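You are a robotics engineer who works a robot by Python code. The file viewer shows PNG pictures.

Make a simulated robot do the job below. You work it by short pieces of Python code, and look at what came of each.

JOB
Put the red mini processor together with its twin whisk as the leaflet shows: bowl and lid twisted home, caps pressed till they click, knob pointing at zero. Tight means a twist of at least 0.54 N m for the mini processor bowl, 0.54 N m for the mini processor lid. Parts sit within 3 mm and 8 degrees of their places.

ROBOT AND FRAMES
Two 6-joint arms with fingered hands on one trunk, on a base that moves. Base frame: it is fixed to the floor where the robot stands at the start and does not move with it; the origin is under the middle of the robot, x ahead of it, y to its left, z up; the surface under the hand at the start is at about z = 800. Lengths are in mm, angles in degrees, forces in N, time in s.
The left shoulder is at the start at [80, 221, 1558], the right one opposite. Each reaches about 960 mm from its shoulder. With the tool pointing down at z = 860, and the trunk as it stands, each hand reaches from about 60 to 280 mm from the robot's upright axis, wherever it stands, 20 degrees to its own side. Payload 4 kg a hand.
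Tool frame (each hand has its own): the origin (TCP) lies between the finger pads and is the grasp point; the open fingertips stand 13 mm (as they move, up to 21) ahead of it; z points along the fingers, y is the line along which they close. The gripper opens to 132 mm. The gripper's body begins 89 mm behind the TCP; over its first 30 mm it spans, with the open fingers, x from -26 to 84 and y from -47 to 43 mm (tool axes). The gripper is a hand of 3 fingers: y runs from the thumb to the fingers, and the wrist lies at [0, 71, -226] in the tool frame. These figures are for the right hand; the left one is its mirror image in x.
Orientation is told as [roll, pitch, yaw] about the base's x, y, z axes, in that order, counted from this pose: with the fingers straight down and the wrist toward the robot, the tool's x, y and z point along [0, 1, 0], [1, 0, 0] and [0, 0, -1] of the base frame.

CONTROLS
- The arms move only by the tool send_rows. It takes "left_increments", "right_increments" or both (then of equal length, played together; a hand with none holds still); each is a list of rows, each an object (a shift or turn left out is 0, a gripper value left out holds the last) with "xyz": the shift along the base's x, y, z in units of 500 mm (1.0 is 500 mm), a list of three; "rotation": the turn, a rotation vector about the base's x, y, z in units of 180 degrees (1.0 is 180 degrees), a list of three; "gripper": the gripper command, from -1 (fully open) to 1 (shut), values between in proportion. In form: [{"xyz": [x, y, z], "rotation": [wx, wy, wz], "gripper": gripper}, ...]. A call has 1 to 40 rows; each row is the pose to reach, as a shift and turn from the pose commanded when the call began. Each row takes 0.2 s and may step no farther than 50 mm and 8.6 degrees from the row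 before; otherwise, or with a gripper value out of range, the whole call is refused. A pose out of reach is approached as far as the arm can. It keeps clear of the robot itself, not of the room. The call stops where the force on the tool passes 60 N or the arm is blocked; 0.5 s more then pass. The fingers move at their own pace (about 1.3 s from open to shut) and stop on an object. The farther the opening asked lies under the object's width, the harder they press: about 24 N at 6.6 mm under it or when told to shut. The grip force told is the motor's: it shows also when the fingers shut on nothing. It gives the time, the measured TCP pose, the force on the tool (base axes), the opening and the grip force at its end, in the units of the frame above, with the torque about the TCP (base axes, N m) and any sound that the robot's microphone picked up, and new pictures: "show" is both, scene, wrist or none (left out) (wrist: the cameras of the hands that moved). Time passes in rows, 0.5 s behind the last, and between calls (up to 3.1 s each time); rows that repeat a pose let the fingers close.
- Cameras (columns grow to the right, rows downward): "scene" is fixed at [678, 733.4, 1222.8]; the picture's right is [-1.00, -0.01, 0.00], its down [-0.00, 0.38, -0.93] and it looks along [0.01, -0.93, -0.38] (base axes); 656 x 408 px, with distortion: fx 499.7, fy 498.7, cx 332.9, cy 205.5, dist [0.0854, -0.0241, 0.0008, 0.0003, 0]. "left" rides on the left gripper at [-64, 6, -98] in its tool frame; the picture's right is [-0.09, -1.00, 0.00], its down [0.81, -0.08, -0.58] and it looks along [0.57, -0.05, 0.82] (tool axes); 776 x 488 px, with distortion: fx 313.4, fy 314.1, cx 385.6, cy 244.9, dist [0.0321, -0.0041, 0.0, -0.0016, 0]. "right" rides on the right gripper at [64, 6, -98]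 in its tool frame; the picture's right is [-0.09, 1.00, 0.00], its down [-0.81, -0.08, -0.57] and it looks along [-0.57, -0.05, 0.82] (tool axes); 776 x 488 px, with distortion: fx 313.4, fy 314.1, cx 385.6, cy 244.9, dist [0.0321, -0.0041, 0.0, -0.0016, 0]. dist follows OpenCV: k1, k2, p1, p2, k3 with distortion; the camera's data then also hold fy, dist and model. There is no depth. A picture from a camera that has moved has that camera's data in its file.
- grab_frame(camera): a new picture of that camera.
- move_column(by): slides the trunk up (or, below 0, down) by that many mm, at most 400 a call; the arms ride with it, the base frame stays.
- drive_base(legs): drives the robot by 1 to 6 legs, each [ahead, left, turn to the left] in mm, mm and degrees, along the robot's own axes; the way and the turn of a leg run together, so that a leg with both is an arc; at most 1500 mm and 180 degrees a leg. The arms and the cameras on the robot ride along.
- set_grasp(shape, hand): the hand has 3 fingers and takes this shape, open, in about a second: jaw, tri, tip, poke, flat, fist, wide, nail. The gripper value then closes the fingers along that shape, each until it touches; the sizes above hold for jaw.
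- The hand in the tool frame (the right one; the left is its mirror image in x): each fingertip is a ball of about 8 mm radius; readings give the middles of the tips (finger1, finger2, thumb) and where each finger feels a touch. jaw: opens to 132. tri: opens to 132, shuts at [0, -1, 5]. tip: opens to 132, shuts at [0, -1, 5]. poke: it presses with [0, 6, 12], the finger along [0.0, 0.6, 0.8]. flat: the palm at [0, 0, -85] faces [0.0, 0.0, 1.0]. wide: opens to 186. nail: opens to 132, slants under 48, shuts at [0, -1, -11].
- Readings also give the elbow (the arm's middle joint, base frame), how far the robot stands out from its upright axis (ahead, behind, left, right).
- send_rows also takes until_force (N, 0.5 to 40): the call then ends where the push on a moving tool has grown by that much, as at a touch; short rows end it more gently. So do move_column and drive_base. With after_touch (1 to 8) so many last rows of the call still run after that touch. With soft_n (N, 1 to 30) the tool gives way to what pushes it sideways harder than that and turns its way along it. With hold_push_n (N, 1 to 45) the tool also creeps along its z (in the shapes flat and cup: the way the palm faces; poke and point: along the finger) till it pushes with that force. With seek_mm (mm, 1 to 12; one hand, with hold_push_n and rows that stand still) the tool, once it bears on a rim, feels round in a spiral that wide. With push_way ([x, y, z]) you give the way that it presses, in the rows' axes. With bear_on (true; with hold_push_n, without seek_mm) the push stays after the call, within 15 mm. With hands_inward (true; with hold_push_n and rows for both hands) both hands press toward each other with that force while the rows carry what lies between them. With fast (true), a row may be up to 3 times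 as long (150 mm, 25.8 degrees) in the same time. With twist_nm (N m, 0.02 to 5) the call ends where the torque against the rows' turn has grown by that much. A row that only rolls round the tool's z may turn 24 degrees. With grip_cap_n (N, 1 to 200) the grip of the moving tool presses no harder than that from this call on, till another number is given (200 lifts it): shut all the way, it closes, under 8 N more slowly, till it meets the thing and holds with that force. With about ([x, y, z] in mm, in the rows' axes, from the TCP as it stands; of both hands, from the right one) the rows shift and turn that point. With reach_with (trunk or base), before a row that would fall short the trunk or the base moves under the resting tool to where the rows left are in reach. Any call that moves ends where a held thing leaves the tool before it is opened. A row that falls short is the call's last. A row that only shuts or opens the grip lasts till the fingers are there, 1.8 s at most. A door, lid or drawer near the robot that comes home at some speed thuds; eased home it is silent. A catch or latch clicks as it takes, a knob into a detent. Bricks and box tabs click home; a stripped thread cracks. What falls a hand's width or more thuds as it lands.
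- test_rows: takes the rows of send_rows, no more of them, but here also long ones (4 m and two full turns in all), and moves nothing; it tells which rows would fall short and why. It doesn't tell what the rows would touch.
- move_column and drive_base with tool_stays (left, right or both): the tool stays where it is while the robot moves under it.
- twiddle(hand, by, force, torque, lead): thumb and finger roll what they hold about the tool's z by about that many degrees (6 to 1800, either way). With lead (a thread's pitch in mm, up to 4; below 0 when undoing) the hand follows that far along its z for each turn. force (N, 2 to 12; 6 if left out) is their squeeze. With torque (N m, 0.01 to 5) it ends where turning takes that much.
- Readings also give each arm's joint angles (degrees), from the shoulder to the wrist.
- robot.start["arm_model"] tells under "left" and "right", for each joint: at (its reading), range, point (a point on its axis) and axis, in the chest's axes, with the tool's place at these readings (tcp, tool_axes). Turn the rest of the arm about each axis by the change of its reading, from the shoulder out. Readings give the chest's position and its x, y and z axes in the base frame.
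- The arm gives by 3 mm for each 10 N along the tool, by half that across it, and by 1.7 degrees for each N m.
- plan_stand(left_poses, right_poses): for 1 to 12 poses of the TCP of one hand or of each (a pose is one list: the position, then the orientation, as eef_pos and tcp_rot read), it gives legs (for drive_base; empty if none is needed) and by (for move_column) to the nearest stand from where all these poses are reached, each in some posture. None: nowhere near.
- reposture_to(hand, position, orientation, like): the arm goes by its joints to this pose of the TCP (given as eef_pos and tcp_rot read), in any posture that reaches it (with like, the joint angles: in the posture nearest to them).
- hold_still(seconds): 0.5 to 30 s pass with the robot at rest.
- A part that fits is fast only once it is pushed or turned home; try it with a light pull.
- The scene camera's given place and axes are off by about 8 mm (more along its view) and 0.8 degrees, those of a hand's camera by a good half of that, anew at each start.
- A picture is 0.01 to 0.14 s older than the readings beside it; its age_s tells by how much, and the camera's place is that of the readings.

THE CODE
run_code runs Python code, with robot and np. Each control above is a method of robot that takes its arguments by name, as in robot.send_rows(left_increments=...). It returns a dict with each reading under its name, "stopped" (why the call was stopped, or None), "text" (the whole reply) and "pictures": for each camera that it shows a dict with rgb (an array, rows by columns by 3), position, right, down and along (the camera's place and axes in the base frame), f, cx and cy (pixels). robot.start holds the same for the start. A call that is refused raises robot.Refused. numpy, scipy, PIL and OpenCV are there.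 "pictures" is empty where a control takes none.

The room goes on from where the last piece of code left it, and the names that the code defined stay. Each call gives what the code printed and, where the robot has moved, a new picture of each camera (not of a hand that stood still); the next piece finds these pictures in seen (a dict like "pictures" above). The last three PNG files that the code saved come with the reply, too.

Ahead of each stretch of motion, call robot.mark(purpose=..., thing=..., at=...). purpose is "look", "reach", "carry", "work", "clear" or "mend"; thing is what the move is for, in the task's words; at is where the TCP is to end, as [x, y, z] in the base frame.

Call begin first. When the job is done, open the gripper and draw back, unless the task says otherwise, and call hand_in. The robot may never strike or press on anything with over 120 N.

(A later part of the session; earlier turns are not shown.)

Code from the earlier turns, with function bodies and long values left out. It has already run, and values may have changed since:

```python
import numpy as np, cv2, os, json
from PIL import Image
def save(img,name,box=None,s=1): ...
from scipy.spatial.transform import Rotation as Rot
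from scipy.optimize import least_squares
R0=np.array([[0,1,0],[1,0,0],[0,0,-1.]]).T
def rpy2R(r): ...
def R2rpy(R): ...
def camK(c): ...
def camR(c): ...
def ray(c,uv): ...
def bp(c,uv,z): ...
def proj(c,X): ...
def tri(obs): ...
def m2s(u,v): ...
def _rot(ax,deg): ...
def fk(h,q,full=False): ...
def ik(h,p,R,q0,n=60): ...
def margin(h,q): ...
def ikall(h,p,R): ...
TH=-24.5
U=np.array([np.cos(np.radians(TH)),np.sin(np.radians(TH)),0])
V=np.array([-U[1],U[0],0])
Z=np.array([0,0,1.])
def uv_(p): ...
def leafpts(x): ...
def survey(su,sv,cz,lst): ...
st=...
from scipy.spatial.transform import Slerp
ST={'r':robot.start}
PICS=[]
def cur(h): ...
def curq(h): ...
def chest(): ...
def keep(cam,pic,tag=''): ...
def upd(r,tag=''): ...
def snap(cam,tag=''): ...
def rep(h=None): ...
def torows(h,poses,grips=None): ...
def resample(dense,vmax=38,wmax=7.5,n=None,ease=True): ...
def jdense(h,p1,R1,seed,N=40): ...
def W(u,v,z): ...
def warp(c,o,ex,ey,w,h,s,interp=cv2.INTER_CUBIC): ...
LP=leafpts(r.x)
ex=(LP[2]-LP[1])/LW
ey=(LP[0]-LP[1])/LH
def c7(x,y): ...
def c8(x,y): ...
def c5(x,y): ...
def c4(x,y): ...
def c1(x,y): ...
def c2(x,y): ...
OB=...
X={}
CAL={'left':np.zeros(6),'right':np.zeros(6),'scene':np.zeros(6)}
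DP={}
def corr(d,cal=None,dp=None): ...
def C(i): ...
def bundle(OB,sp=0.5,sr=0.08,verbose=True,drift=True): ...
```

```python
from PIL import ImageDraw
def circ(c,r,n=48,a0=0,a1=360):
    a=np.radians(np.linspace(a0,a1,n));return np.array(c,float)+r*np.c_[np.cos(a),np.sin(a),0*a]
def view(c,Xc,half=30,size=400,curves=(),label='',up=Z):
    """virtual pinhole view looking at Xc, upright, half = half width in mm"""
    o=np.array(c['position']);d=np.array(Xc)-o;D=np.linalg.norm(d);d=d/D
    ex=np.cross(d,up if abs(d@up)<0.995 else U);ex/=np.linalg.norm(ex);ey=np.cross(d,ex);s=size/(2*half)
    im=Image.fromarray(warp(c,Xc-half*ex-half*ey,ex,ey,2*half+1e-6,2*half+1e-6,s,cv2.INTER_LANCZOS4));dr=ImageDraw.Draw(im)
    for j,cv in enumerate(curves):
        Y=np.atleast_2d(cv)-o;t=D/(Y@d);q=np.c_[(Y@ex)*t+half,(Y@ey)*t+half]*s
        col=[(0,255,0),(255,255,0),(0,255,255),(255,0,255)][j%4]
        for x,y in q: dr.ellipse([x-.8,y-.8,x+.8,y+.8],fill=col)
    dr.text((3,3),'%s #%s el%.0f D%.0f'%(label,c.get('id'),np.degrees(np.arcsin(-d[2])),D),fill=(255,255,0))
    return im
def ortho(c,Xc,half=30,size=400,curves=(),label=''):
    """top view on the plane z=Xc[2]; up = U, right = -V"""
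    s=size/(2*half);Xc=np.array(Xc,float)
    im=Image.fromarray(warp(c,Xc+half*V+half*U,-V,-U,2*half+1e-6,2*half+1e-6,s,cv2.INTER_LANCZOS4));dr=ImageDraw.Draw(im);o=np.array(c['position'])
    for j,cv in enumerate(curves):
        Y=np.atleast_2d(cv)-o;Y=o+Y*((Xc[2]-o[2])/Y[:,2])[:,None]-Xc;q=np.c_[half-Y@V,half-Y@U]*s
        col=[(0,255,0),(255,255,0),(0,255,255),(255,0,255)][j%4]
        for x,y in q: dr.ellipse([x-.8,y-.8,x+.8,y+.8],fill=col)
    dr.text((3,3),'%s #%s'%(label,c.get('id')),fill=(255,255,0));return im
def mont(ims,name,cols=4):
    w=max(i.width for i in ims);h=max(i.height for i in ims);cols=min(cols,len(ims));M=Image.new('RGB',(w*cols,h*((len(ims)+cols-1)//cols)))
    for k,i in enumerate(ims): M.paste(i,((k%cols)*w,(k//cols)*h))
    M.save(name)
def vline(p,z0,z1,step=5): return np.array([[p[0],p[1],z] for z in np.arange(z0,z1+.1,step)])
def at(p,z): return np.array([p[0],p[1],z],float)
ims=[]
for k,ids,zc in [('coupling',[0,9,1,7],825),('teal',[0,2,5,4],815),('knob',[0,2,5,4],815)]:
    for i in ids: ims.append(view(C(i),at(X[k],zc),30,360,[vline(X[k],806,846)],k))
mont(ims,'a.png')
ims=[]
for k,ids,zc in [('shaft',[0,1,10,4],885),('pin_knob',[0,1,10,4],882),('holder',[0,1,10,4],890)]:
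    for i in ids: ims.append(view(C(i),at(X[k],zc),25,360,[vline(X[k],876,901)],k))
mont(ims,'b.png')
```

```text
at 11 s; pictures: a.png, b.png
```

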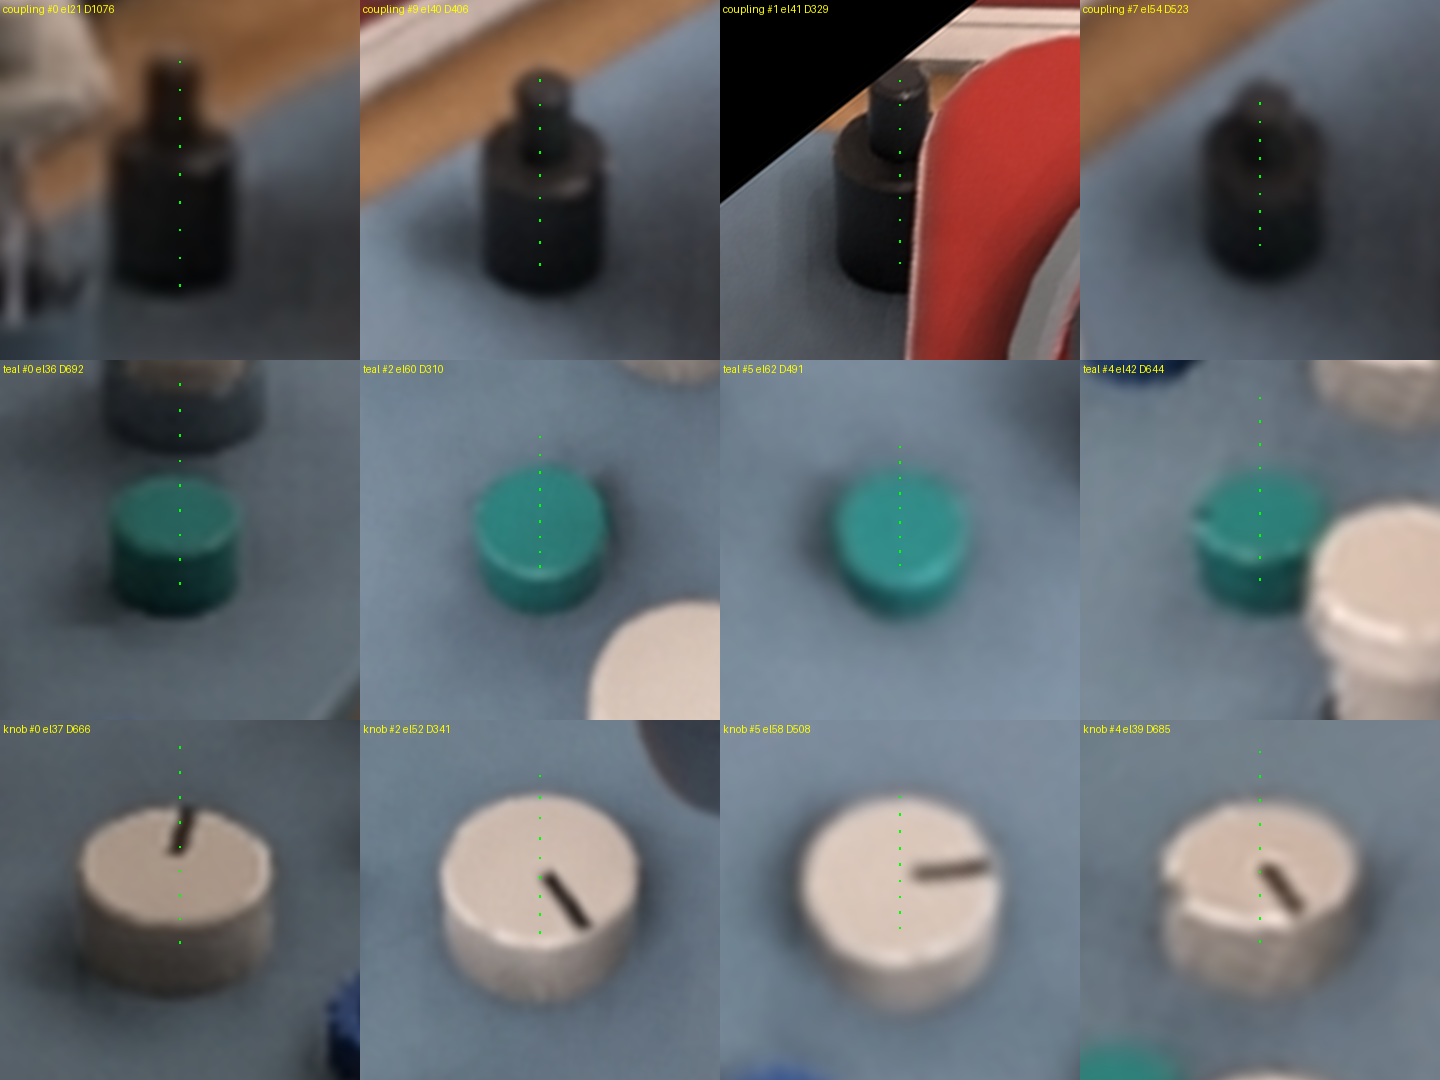

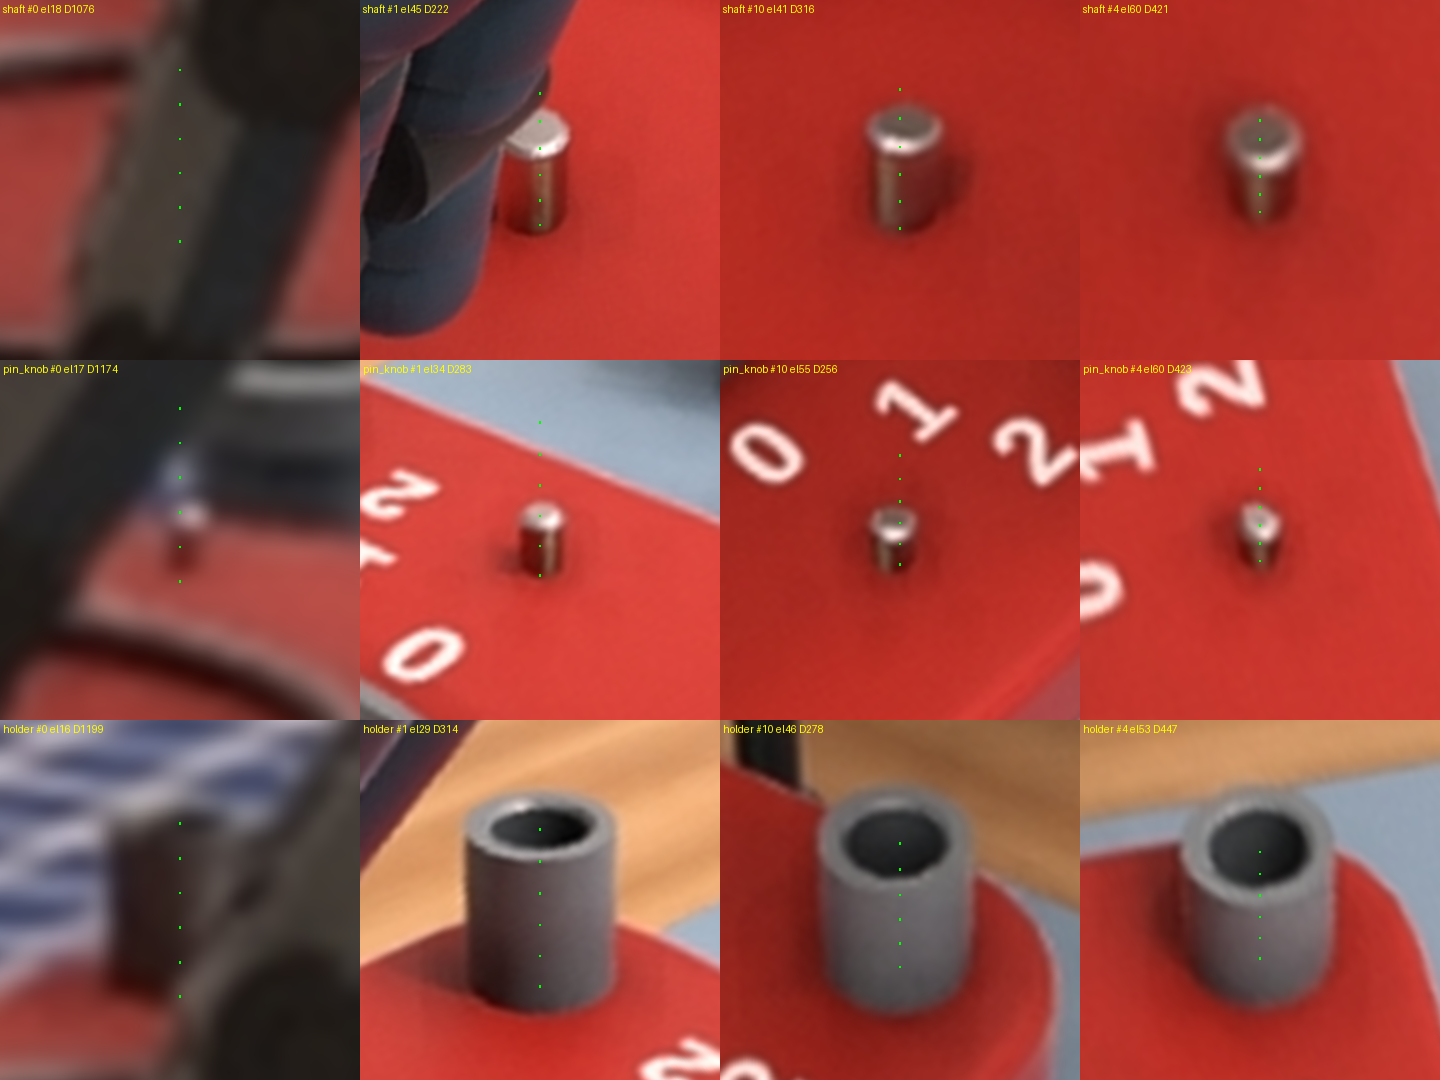

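```python
def grid(Xc,half,step=10):
    c=uv_(Xc);us=np.arange(np.ceil((c[0]-half)/step)*step,c[0]+half,step);vs=np.arange(np.ceil((c[1]-half)/step)*step,c[1]+half,step)
    return np.array([W(u,v,c[2]) for u in us for v in vs])
Xc=W(750,0,878)
mont([ortho(C(i),Xc,140,700,[grid(Xc,140,20)]) for i in (4,8,10,1)],'a.png',2)
mont([ortho(C(i),X['knob'],25,350,[circ(X['knob'],16.5)]) for i in (0,2,4,5)],'b.png')
OB['spat_top']={0:(220+432/6,110+134/6),4:c4(118,603),8:c8(508,994),10:(392,394),7:c7(356,434),9:(237,447)}
OB['spat_neck']={0:(220+436/6,110+252/6),4:c4(192,545),8:c8(506,960),10:(391,347),7:c7(366,403),9:(247,409)}
for k in ('spat_top','spat_neck'):
    x,e=tri([(C(i),np.array(uv)) for i,uv in OB[k].items()]);print(k,uv_(x),[float(a) for a in e]);X[k]=x;del OB[k]
```

```text
spat_top [868.   -27.97 935.37] [1.3, 0.9, 1.3, 1.2, 2.2, 6.4]
spat_neck [866.34 -30.69 888.73] [0.1, 0.3, 1.9, 1.3, 1.1, 1.0]
at 11 s; pictures: a.png, b.png
```

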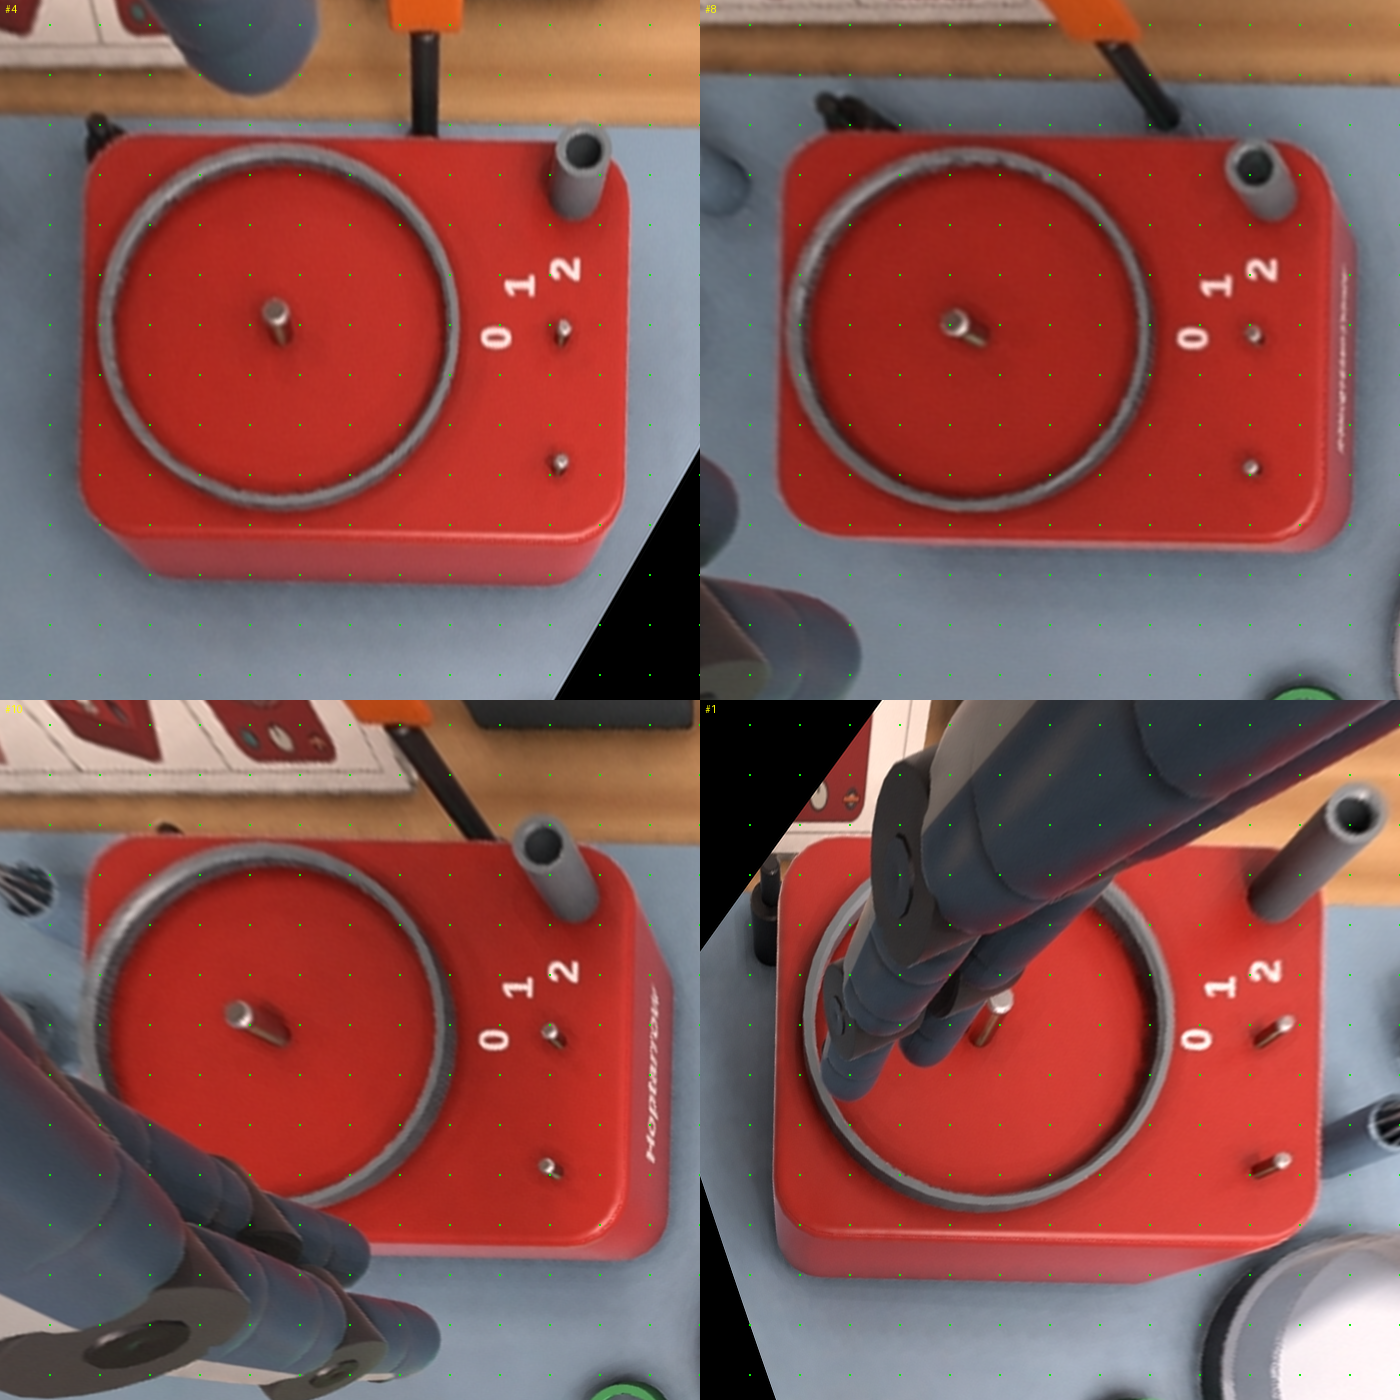

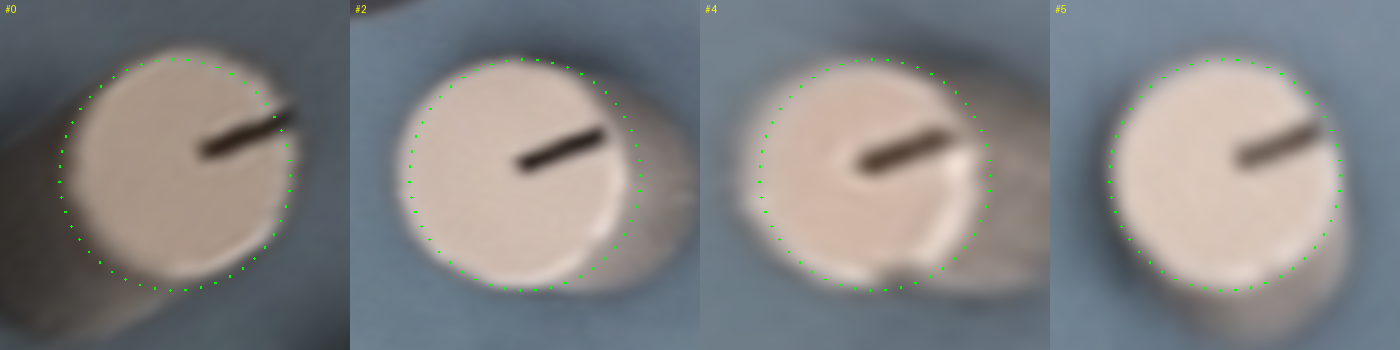

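```python
def Ry_(yaw,tu=0,tv=0):
    """table yaw; then tilt about U (tu) and about V (tv)"""
    return Rot.from_rotvec(np.radians(tu*U+tv*V)).as_matrix()@rpy2R([0,0,yaw+TH])
def TP(u,v,z,yaw,tu=0,tv=0): return (W(u,v,z),Ry_(yaw,tu,tv))
def gw(w): return 1-w/66.
def dense(start,wps,rad=25):
    wp=[start]+list(wps);ps=np.array([w[0] for w in wp]);Rs=Rot.from_matrix(np.array([w[1] for w in wp]))
    seg=np.maximum(np.linalg.norm(np.diff(ps,axis=0),axis=1),np.degrees((Rs[1:]*Rs[:-1].inv()).magnitude())*2)+1e-3
    s=np.r_[0,np.cumsum(seg)];n=max(int(s[-1]/2),8);t=np.linspace(0,s[-1],n)
    Pp=np.array([np.interp(t,s,ps[:,k]) for k in range(3)]).T;Q=Slerp(s,Rs)(t).as_quat()
    for i in range(1,n):
        if Q[i]@Q[i-1]<0: Q[i]*=-1
    k=int(rad/2);Po=Pp.copy();Qo=Q.copy()
    for i in range(n):
        m=min(k,i,n-1-i);Po[i]=Pp[i-m:i+m+1].mean(0);Qo[i]=Q[i-m:i+m+1].mean(0)
    return list(zip(Po,Rot.from_quat(Qo).as_matrix()))
def check(h,poses,dzc=0):
    cp,cR=chest();cp=cp+Z*dzc;q=curq(h);worst=99;emax=0
    for p,R in poses:
        q,e=ik(h,cR.T@(p-cp),cR.T@R,q);worst=min(worst,margin(h,q));emax=max(emax,e)
    return 'margin %.0f err %.1f qend %s'%(worst,emax,q.round(0))
def plan(moves,vmax=38,wmax=7.5,rad=25,n=None):
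    """moves: {hand:(waypoints or dense list, grip)}"""
    D={h:(m[0] if len(m[0])>20 else dense(cur(h),m[0],rad)) for h,m in moves.items()}
    n=n or max(len(resample(d,vmax,wmax)) for d in D.values())
    out={}
    for h,d in D.items():
        g=moves[h][1];ps=resample(d,vmax,wmax,n=n)
        gs=g(n) if callable(g) else [g]*n
        out[h]=(ps,gs)
    return out
def test(pl):
    for h,(ps,gs) in pl.items(): print(h,len(ps),check(h,ps))
    t=robot.test_rows(**{h+'_increments':torows(h,ps[:40]) for h,(ps,gs) in pl.items()})['text'];t='\n'.join(l for l in t.split('\n') if 'fingertips' not in l);print(t);return 'every row is in reach' in t
def extra(r):
    keys=set(robot.start.keys());ls=[l for l in r['text'].split('\n') if l.split(':')[0] not in keys]
    if ls: print('  >>',' | '.join(ls))
def run(pl,tag='',show='wrist',hold=0,**kw):
    n=len(next(iter(pl.values()))[0]);assert n+hold<=40,n
    a={h+'_increments':torows(h,ps+[ps[-1]]*hold,gs+[gs[-1]]*hold) for h,(ps,gs) in pl.items()}
    if show: kw['show']=show
    r=upd(robot.send_rows(**a,**kw),tag);extra(r)
    for h in pl: st(h)
    return r
def st(h):
    r=ST['r'];p,R=cur(h);rp=np.array(r[h+'_tcp_rot']);rp2=Rot.from_matrix(Rot.from_euler('z',-TH,degrees=True).as_matrix()@R@R0.T).as_euler('xyz',degrees=True)
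    F=np.array(r[h+'_ft_force']);T=np.array(r[h+'_torque'])
    print(' ',h,'uvz',uv_(p).round(1),'rpy',rp2.round(1),'F',uv_(F).round(1),'T',uv_(T).round(2),'w',r[h+'_width'],'g',r[h+'_grasp_force'],'q',curq(h).round(0),'cz',r['chest position'][2],'t',r['time_s'],'stop:',r['stopped'])
pl=plan({'right':([TP(780,0,1005,135),TP(865,113,975,140)],gw(36)),'left':([TP(564,447,975,-135)],gw(36))})
if test(pl):
    robot.mark(purpose='reach',thing='coupling and teal cap',at=list(W(865,113,827)))
    run(pl,'prehover',show='both')
    print(ST['r']['left_fingertips'],ST['r']['right_fingertips'])
```

```text
right 11 margin 14 err 0.0 qend [ -28.   50.   49.  -37.  -83. -112.]
left 11 margin 11 err 0.1 qend [  21.   -5.  132.  -15.  -90. -161.]
every row is in reach
  pic 11 scene prehover
  pic 12 right prehover
  pic 13 left prehover
  >> left joints allow a turn about the tool's z of: [10.0, -50.0] | right joints allow a turn about the tool's z of: [30.0, -50.0]
  right uvz [865.3 114.  974.1] rpy [  0.    0.2 140.3] F [ 0.1 -0.4 -0.1] T [-0.02 -0.01  0.01] w 36.7 g 0.0 q [ -29.   48.   52.  -37.  -84. -113.] cz 1399.1 t 14.0 stop: None
  left uvz [563.7 448.6 972.2] rpy [   0.    -0.3 -134.6] F [-0.7 -0.6 -0.8] T [-0.03 -0.03  0.04] w 36.3 g 0.1 q [  21.   -6.  133.  -15.  -90. -161.] cz 1399.1 t 14.0 stop: None
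[[-11.4, 24.8, 5.3], [12.9, 24.2, 5.5], [0.0, -27.2, 4.5]] [[11.6, 25.5, 5.3], [-11.7, 26.1, 4.7], [0.5, -27.1, 3.9]]
at 14 s; pictures: scene, right, left
```

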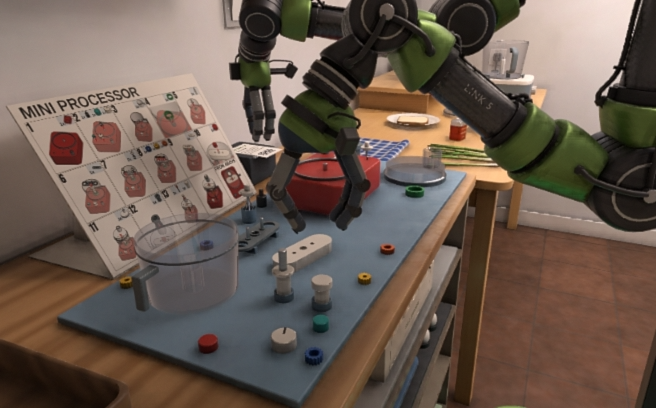

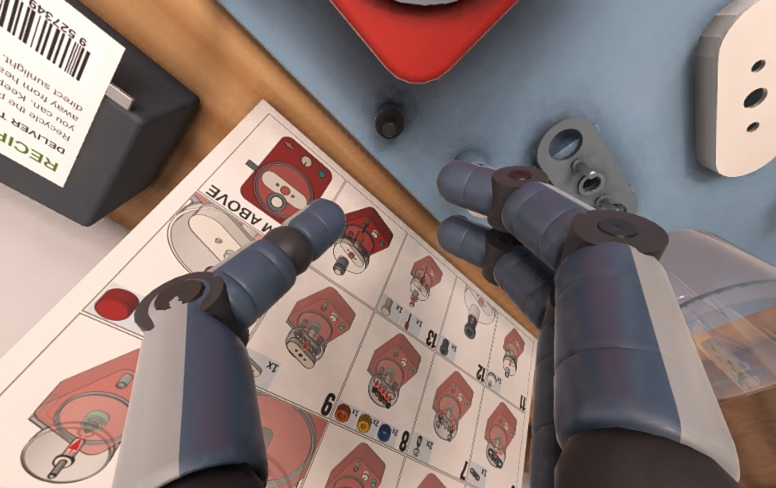

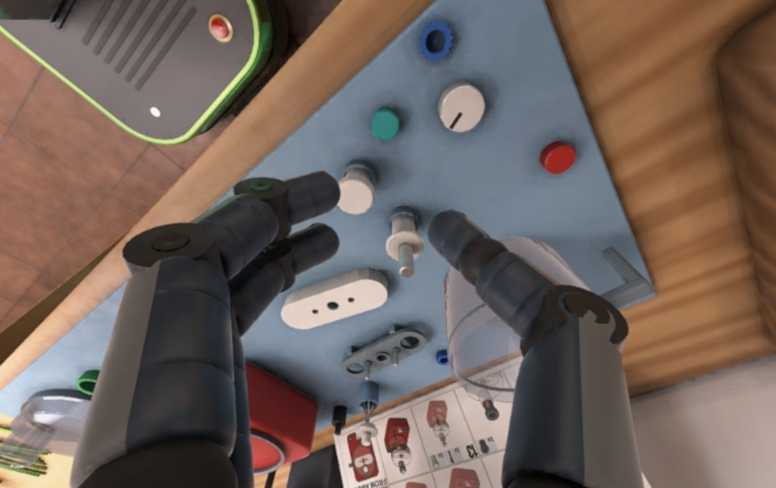

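```python
def toolpt(d,uv,x):
    c=corr(d);o=d['hR'].T@(c['position']-d['hp']);dd=d['hR'].T@ray(c,uv);return o+dd*((x-o[0])/dd[0])
for nm,uv,x in [('f dist',(260,187),-22),('f mid',(170,243),-24),('t mid',(588,307),-13),('tip f1',(322,190),-12),('tip f2',(322,240),12),('tip t',(447,228),0)]: print(nm,toolpt(PICS[13],uv,x))
d=PICS[13];hp,hR=d['hp'],d['hR']
s=5;im=Image.fromarray(warp(C(11),hp+hR@np.array([0,-90,-150]),hR[:,1],hR[:,2],180,180,s));dr=ImageDraw.Draw(im)
for y in range(-80,90,20):
    for z in range(-140,30,20): dr.ellipse([(y+90)*s-2,(z+150)*s-2,(y+90)*s+2,(z+150)*s+2],fill=(255,255,0) if y and z else (255,0,0))
im.save('a.png')
save(warp(C(12),LP[1]+ey*110+ex*160,ex,ey,255,190,5.5),'b.png')
save(PICS[11]['rgb'],'c.png',(190,0,430,250),5)
```

```text
f dist [-22.    37.2  -14.05]
f mid [-24.    44.38 -46.04]
t mid [-13.   -50.   -44.47]
tip f1 [-12.    23.11   7.68]
tip f2 [12.   23.92  9.7 ]
tip t [  0.   -26.49   8.03]
at 14 s; pictures: a.png, b.png, c.png
```

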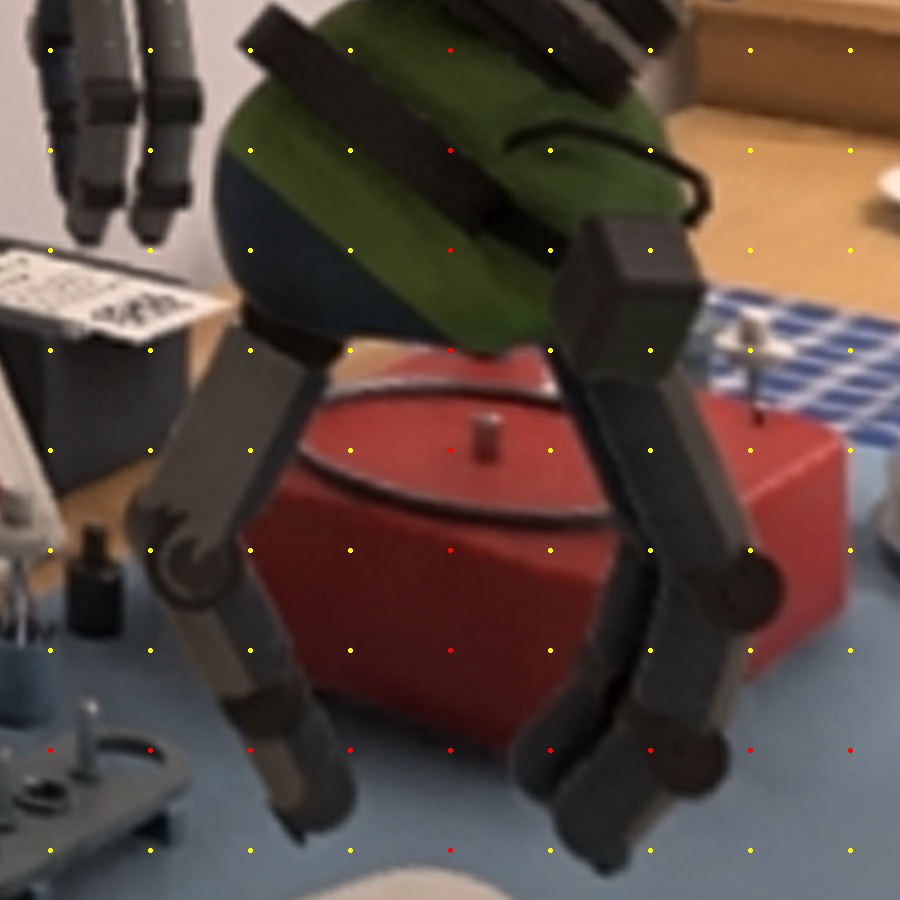

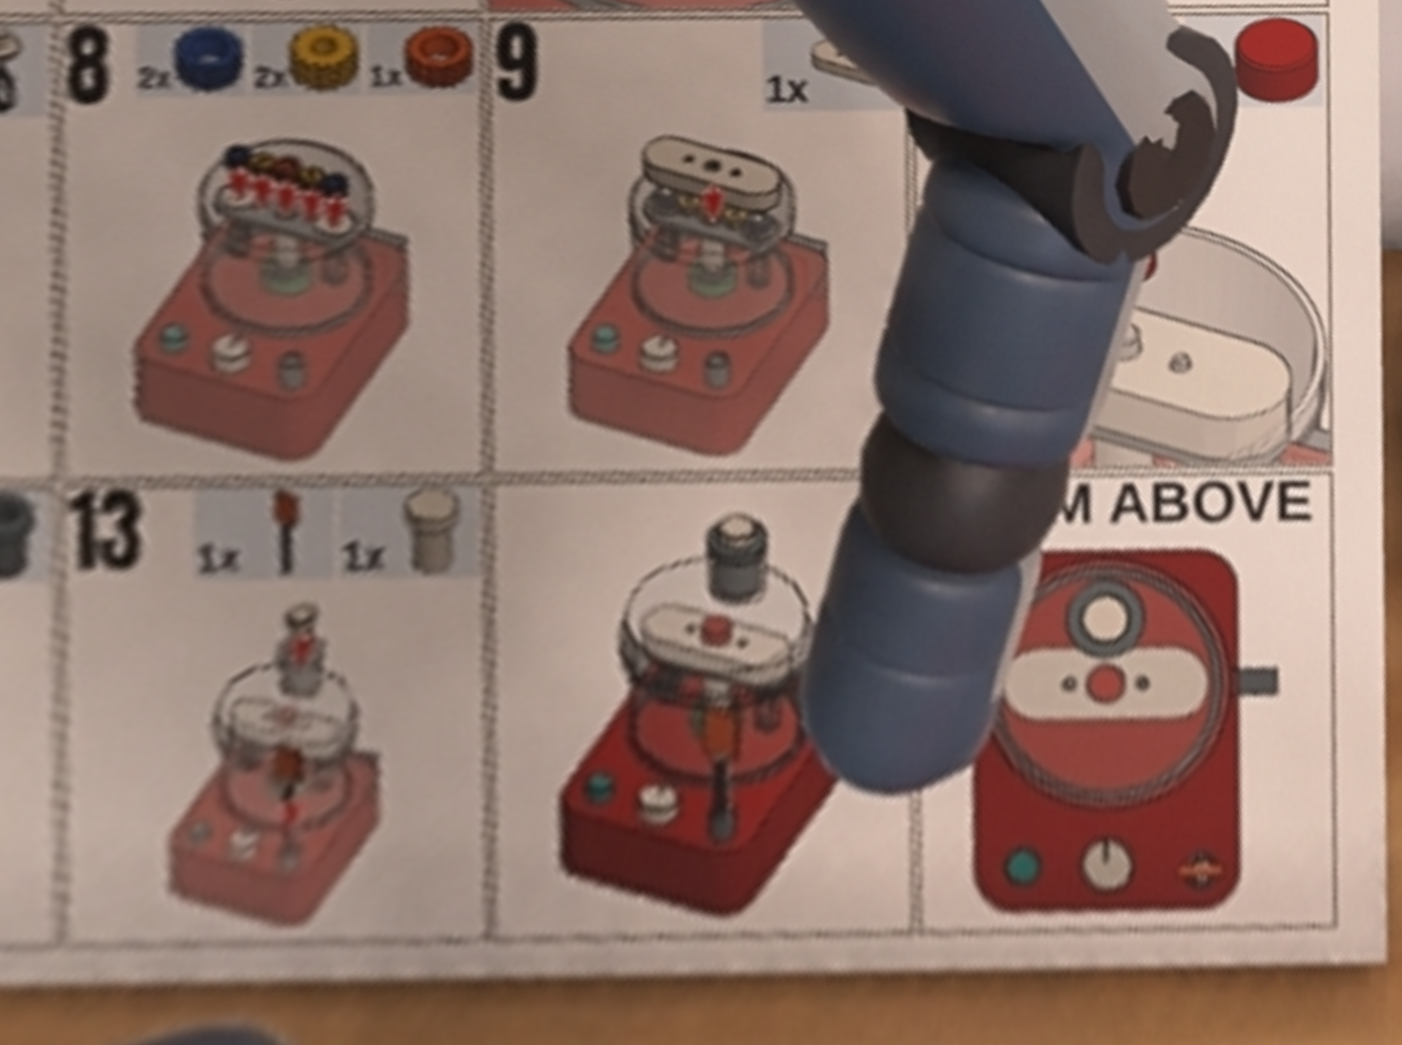

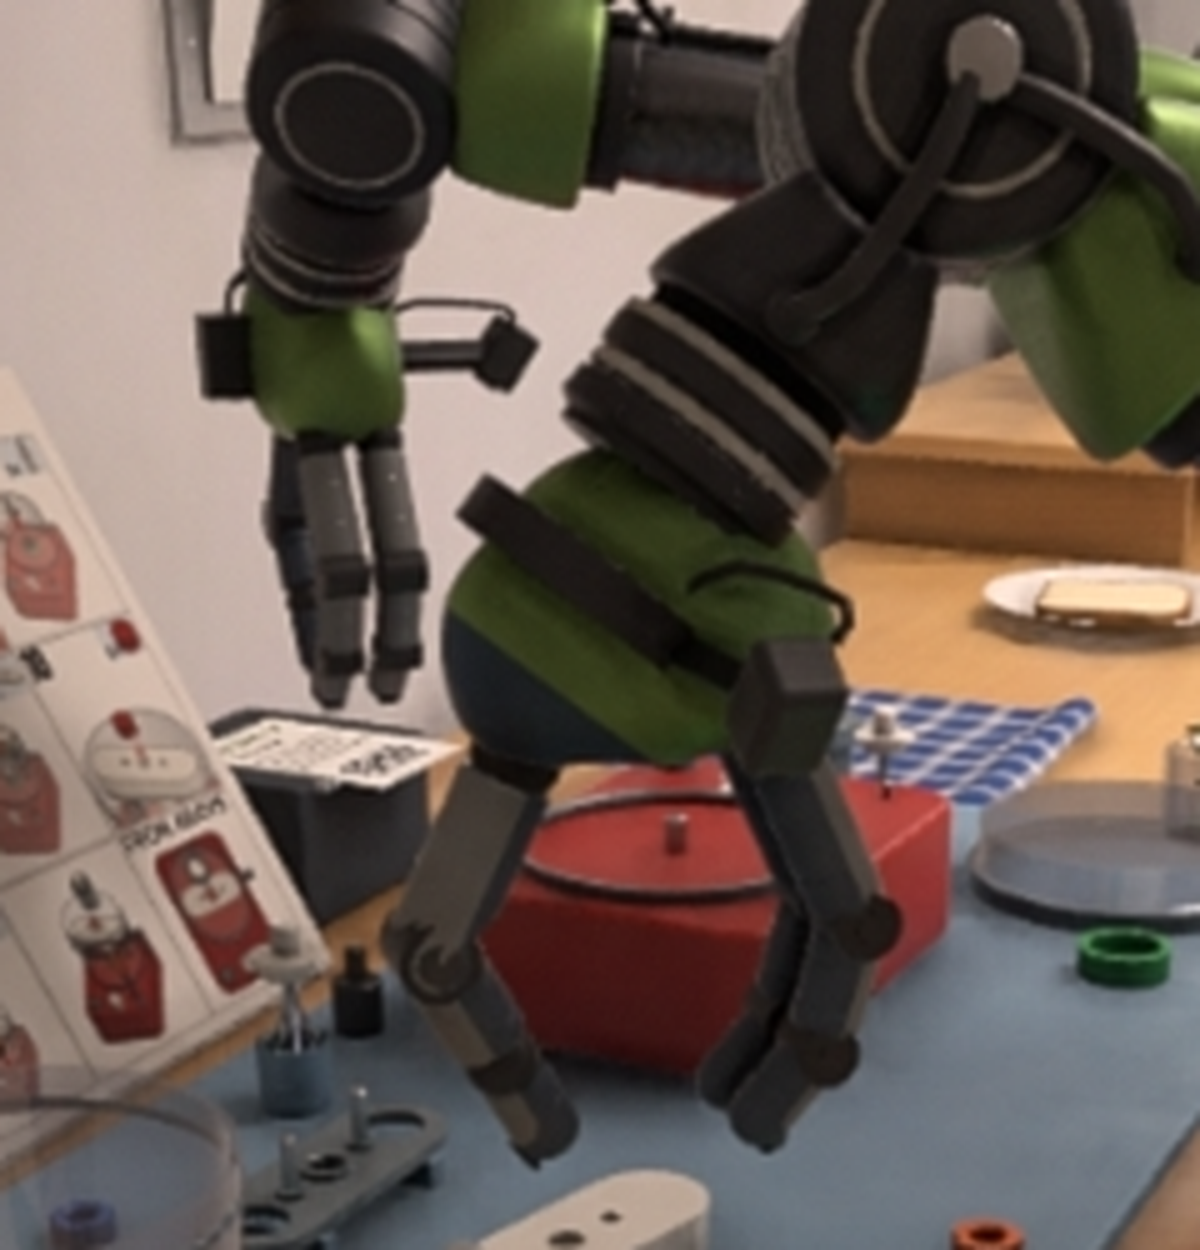

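```python
def sph(c,Xc,r,n=40):
    d=Xc-c['position'];D=np.linalg.norm(d);d/=D;a=np.cross(d,[.3,.2,1]);a/=np.linalg.norm(a);b=np.cross(d,a);t=np.linspace(0,2*np.pi,n)
    return Xc-d*r*r/D+r*np.sqrt(1-r*r/D/D)*(np.outer(np.cos(t),a)+np.outer(np.sin(t),b))
def crop(c,box,s,curves=(),label=''):
    im=Image.fromarray(c['rgb']).crop(box);im=im.resize((int(im.width*s),int(im.height*s)),Image.LANCZOS);dr=ImageDraw.Draw(im)
    for j,cv in enumerate(curves):
        q=(proj(c,np.atleast_2d(cv))-np.array(box[:2])+.5)*s;col=[(0,255,0),(255,255,0),(0,255,255),(255,0,255)][j%4]
        for x,y in q: dr.ellipse([x-1,y-1,x+1,y+1],fill=col)
    dr.text((3,3),'%s #%s'%(label,c.get('id')),fill=(255,255,0));return im
def tipsW(d): return [d['hp']+d['hR']@np.array(t) for t in d['tips']]
mont([crop(C(i),(270,140,510,280),5,[sph(C(i),t,8) for t in tipsW(PICS[i])]) for i in (12,13)],'a.png',1)
mont([crop(C(i),b,4,[sph(C(i),t,8) for t in tipsW(PICS[i])]) for i in (10,9) for b in ((120,130,270,280),(510,130,660,280))],'b.png',2)
```

```text
at 14 s; pictures: a.png, b.png
```

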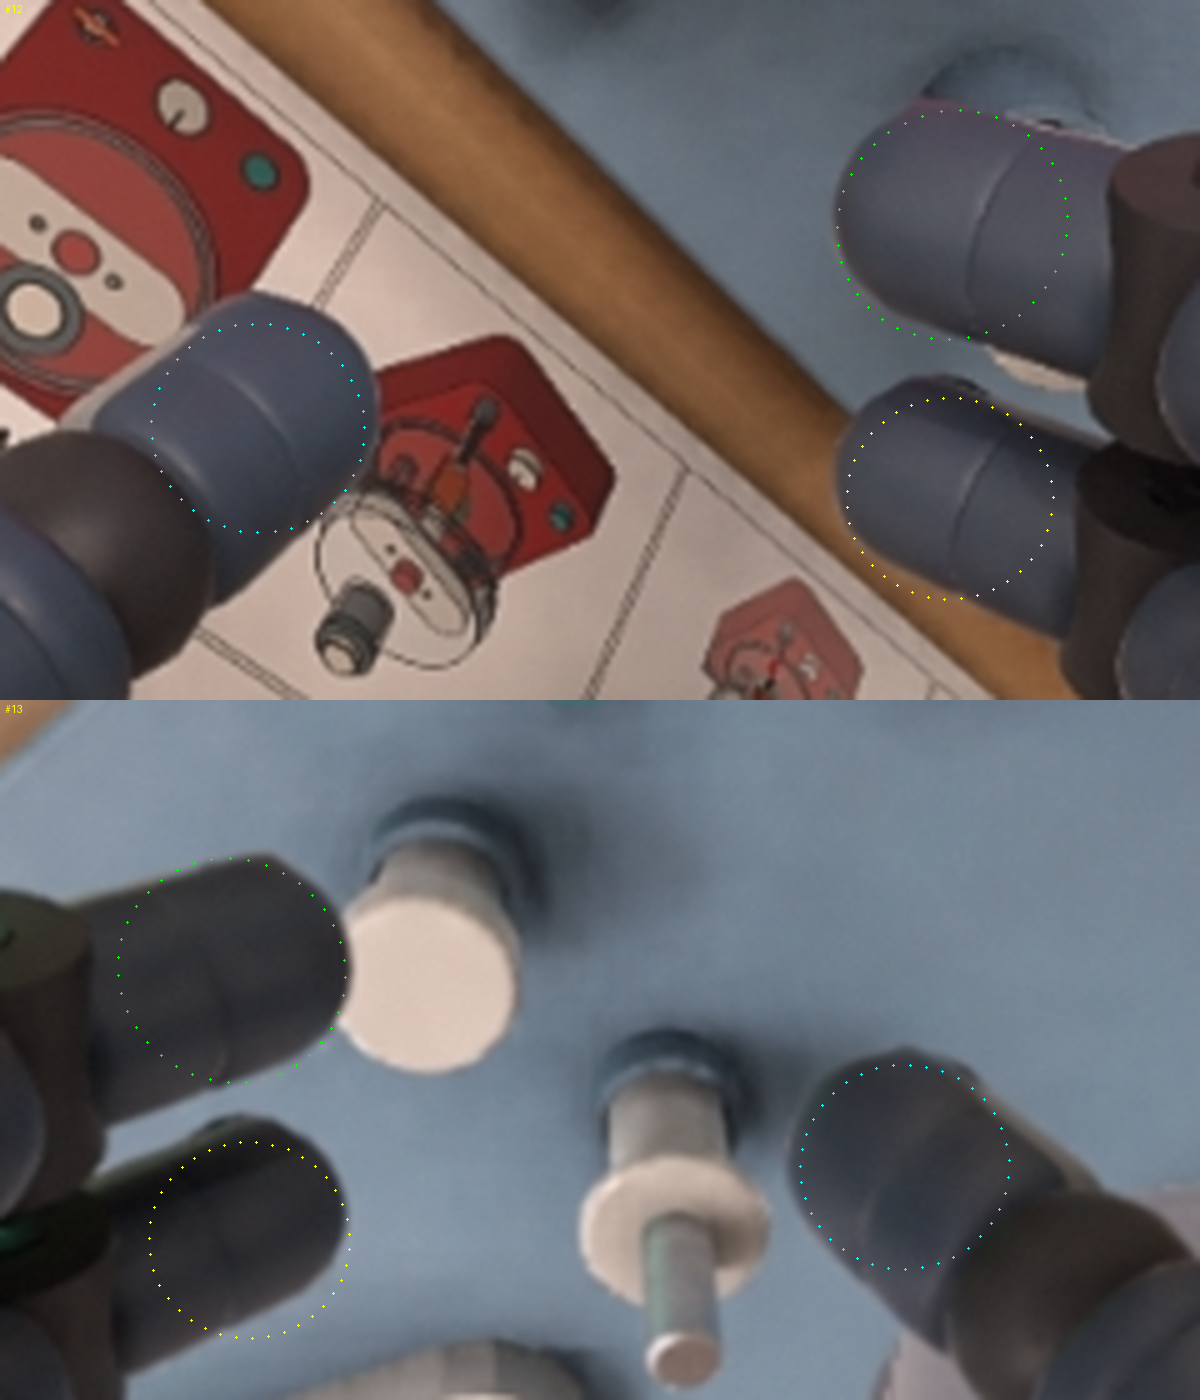

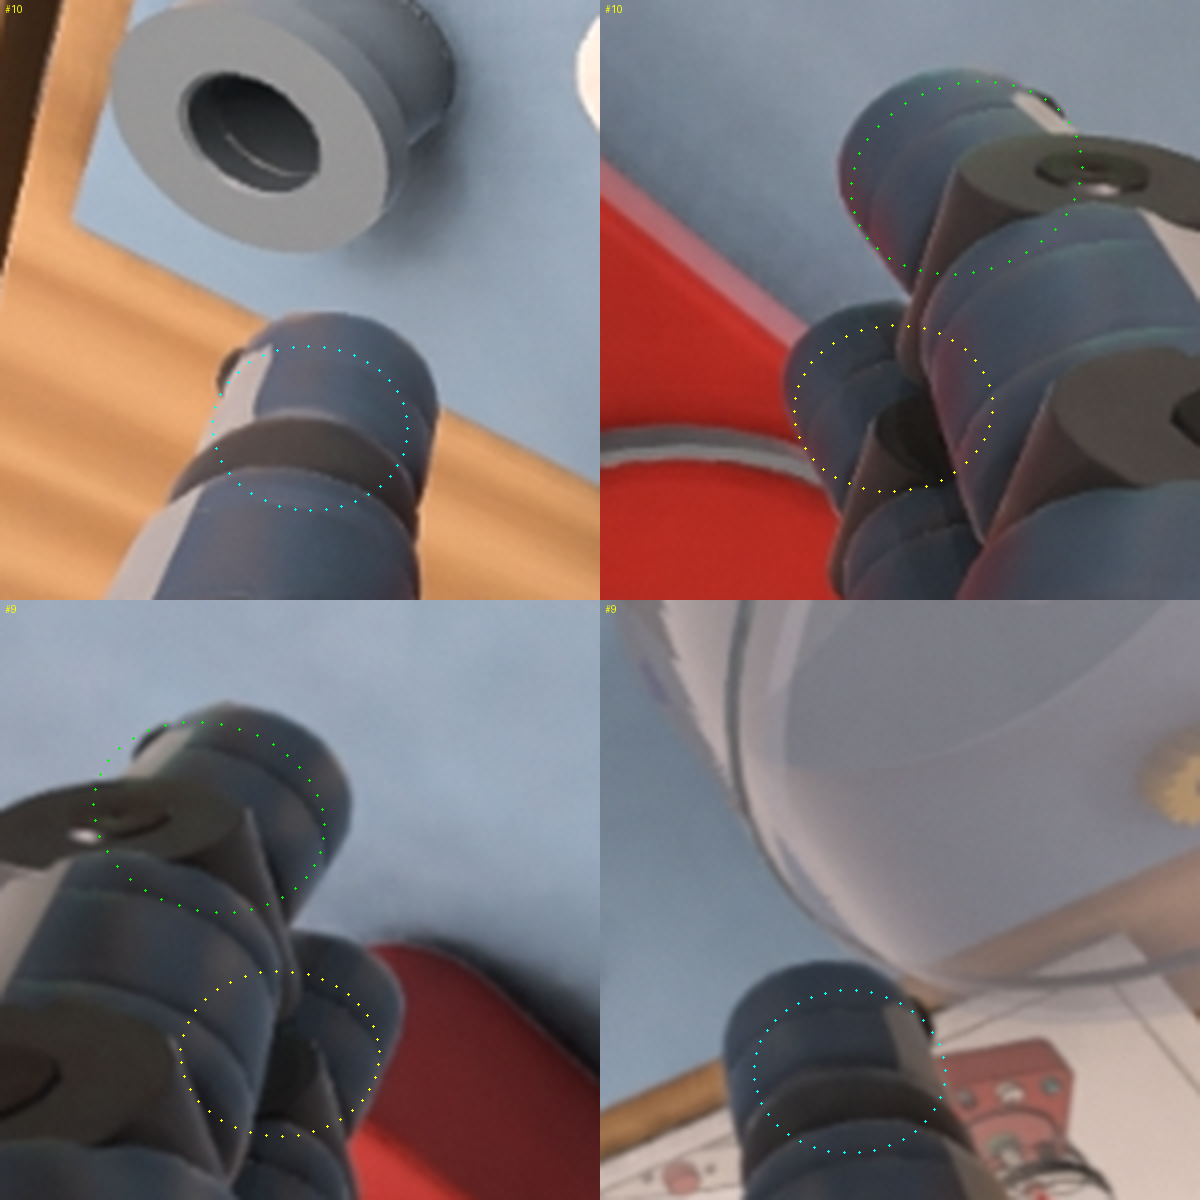

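```python
def cb(box,s,off,ptsl): return np.array([((x-off[0])/s+box[0]-.5,(y-off[1])/s+box[1]-.5) for x,y in ptsl])
TIPS=[]
for cam,sg,items in [('right',1,[
 ((12,25.7,5.2),0,cb((270,140),5,(0,0),[(835,210),(850,150),(890,110),(850,275),(890,320)])),
 ((-12,25.7,5.2),0,cb((270,140),5,(0,0),[(836,470),(855,415),(900,382)])),
 ((0,-27.1,4.2),1,cb((270,140),5,(0,0),[(378,400),(362,345),(320,308),(270,293),(372,450)])),
 ((0,-75,4.3),1,cb((120,130),4,(0,0),[(437,395),(420,350),(375,320),(330,311)])),
 ((12,74,5),0,cb((510,130),4,(600,0),[(838,170),(855,120),(900,82),(945,68)])),
 ((-12,74,5),0,cb((510,130),4,(600,0),[(783,385),(800,340),(850,308)]))]),
 ('left',-1,[
 ((-12,24.8,5.2),0,cb((270,140),5,(0,700),[(353,970),(340,915),(310,880),(342,1020),(300,1065)])),
 ((12,24.8,5.2),0,cb((270,140),5,(0,700),[(349,1205),(330,1155),(290,1122),(335,1265)])),
 ((0,-27.1,4.2),1,cb((270,140),5,(0,700),[(789,1160),(800,1105),(840,1065),(885,1050),(800,1215)])),
 ((-12,74,5),0,cb((120,130),4,(0,600),[(351,800),(335,755),(290,716),(245,703)])),
 ((12,74,5),0,cb((120,130),4,(0,600),[(403,1005),(385,965),(340,938)])),
 ((0,-75,4.3),1,cb((510,130),4,(600,600),[(724,1040),(742,995),(790,968),(835,961)]))])]:
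    for t,k,uv in items: TIPS.append((cam,np.array(t,float),k,uv))
def nominal(cam):
    ds=[d for d in PICS if d['cam']==cam];seen_=set();ps=[];Rs=[]
    for d in ds:
        key=tuple(d['position'])
        if key in seen_: continue
        seen_.add(key);ps.append(d['hR'].T@(d['position']-d['hp']));Rs.append(d['hR'].T@camR(d))
    c=dict(ds[0]);c['position']=np.mean(ps,0);R=Rot.from_matrix(np.array(Rs)).mean().as_matrix();c['right'],c['down'],c['along']=R.T;c['id']=-1
    return c,np.std(ps,0)
NOM={h:nominal(h)[0] for h in ('left','right')};print([(nominal(h)[0]['position'],nominal(h)[1]) for h in NOM])
def tipres(cal,rad):
    out=[]
    for cam,t,k,uv in TIPS:
        c=corr(NOM[cam],cal[cam],np.zeros(6));d=ray(c,uv);v=t-c['position'];out.append(np.linalg.norm(np.cross(d,v),axis=1)-rad[k])
    return np.concatenate(out)
def ft(x): return np.r_[tipres({'left':np.r_[x[:3],CAL['left'][3:]],'right':np.r_[x[3:6],CAL['right'][3:]]},x[6:])]
r=least_squares(ft,np.r_[CAL['left'][:3],CAL['right'][:3],8,9]);print(r.x,np.std(r.fun),CAL)
```

```text
[(array([-63.8 ,   6.75, -97.12]), array([0.59, 1.  , 1.18])), (array([ 64.02,   6.59, -97.87]), array([0.24, 0.39, 0.38]))]
[ 1.71  0.89 -5.63 -2.43  4.8  -2.47  8.21  8.73] 0.3112491598906179 {'left': array([ 0.6 , -1.84, -1.35, -0.43,  0.3 , -0.33]), 'right': array([-1.81,  2.59,  0.93, -0.2 , -0.19, -0.08]), 'scene': array([-5.76,  5.92,  0.35, -0.39,  0.77,  0.27])}
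at 14 s; pictures: none, as the robot has not moved
```

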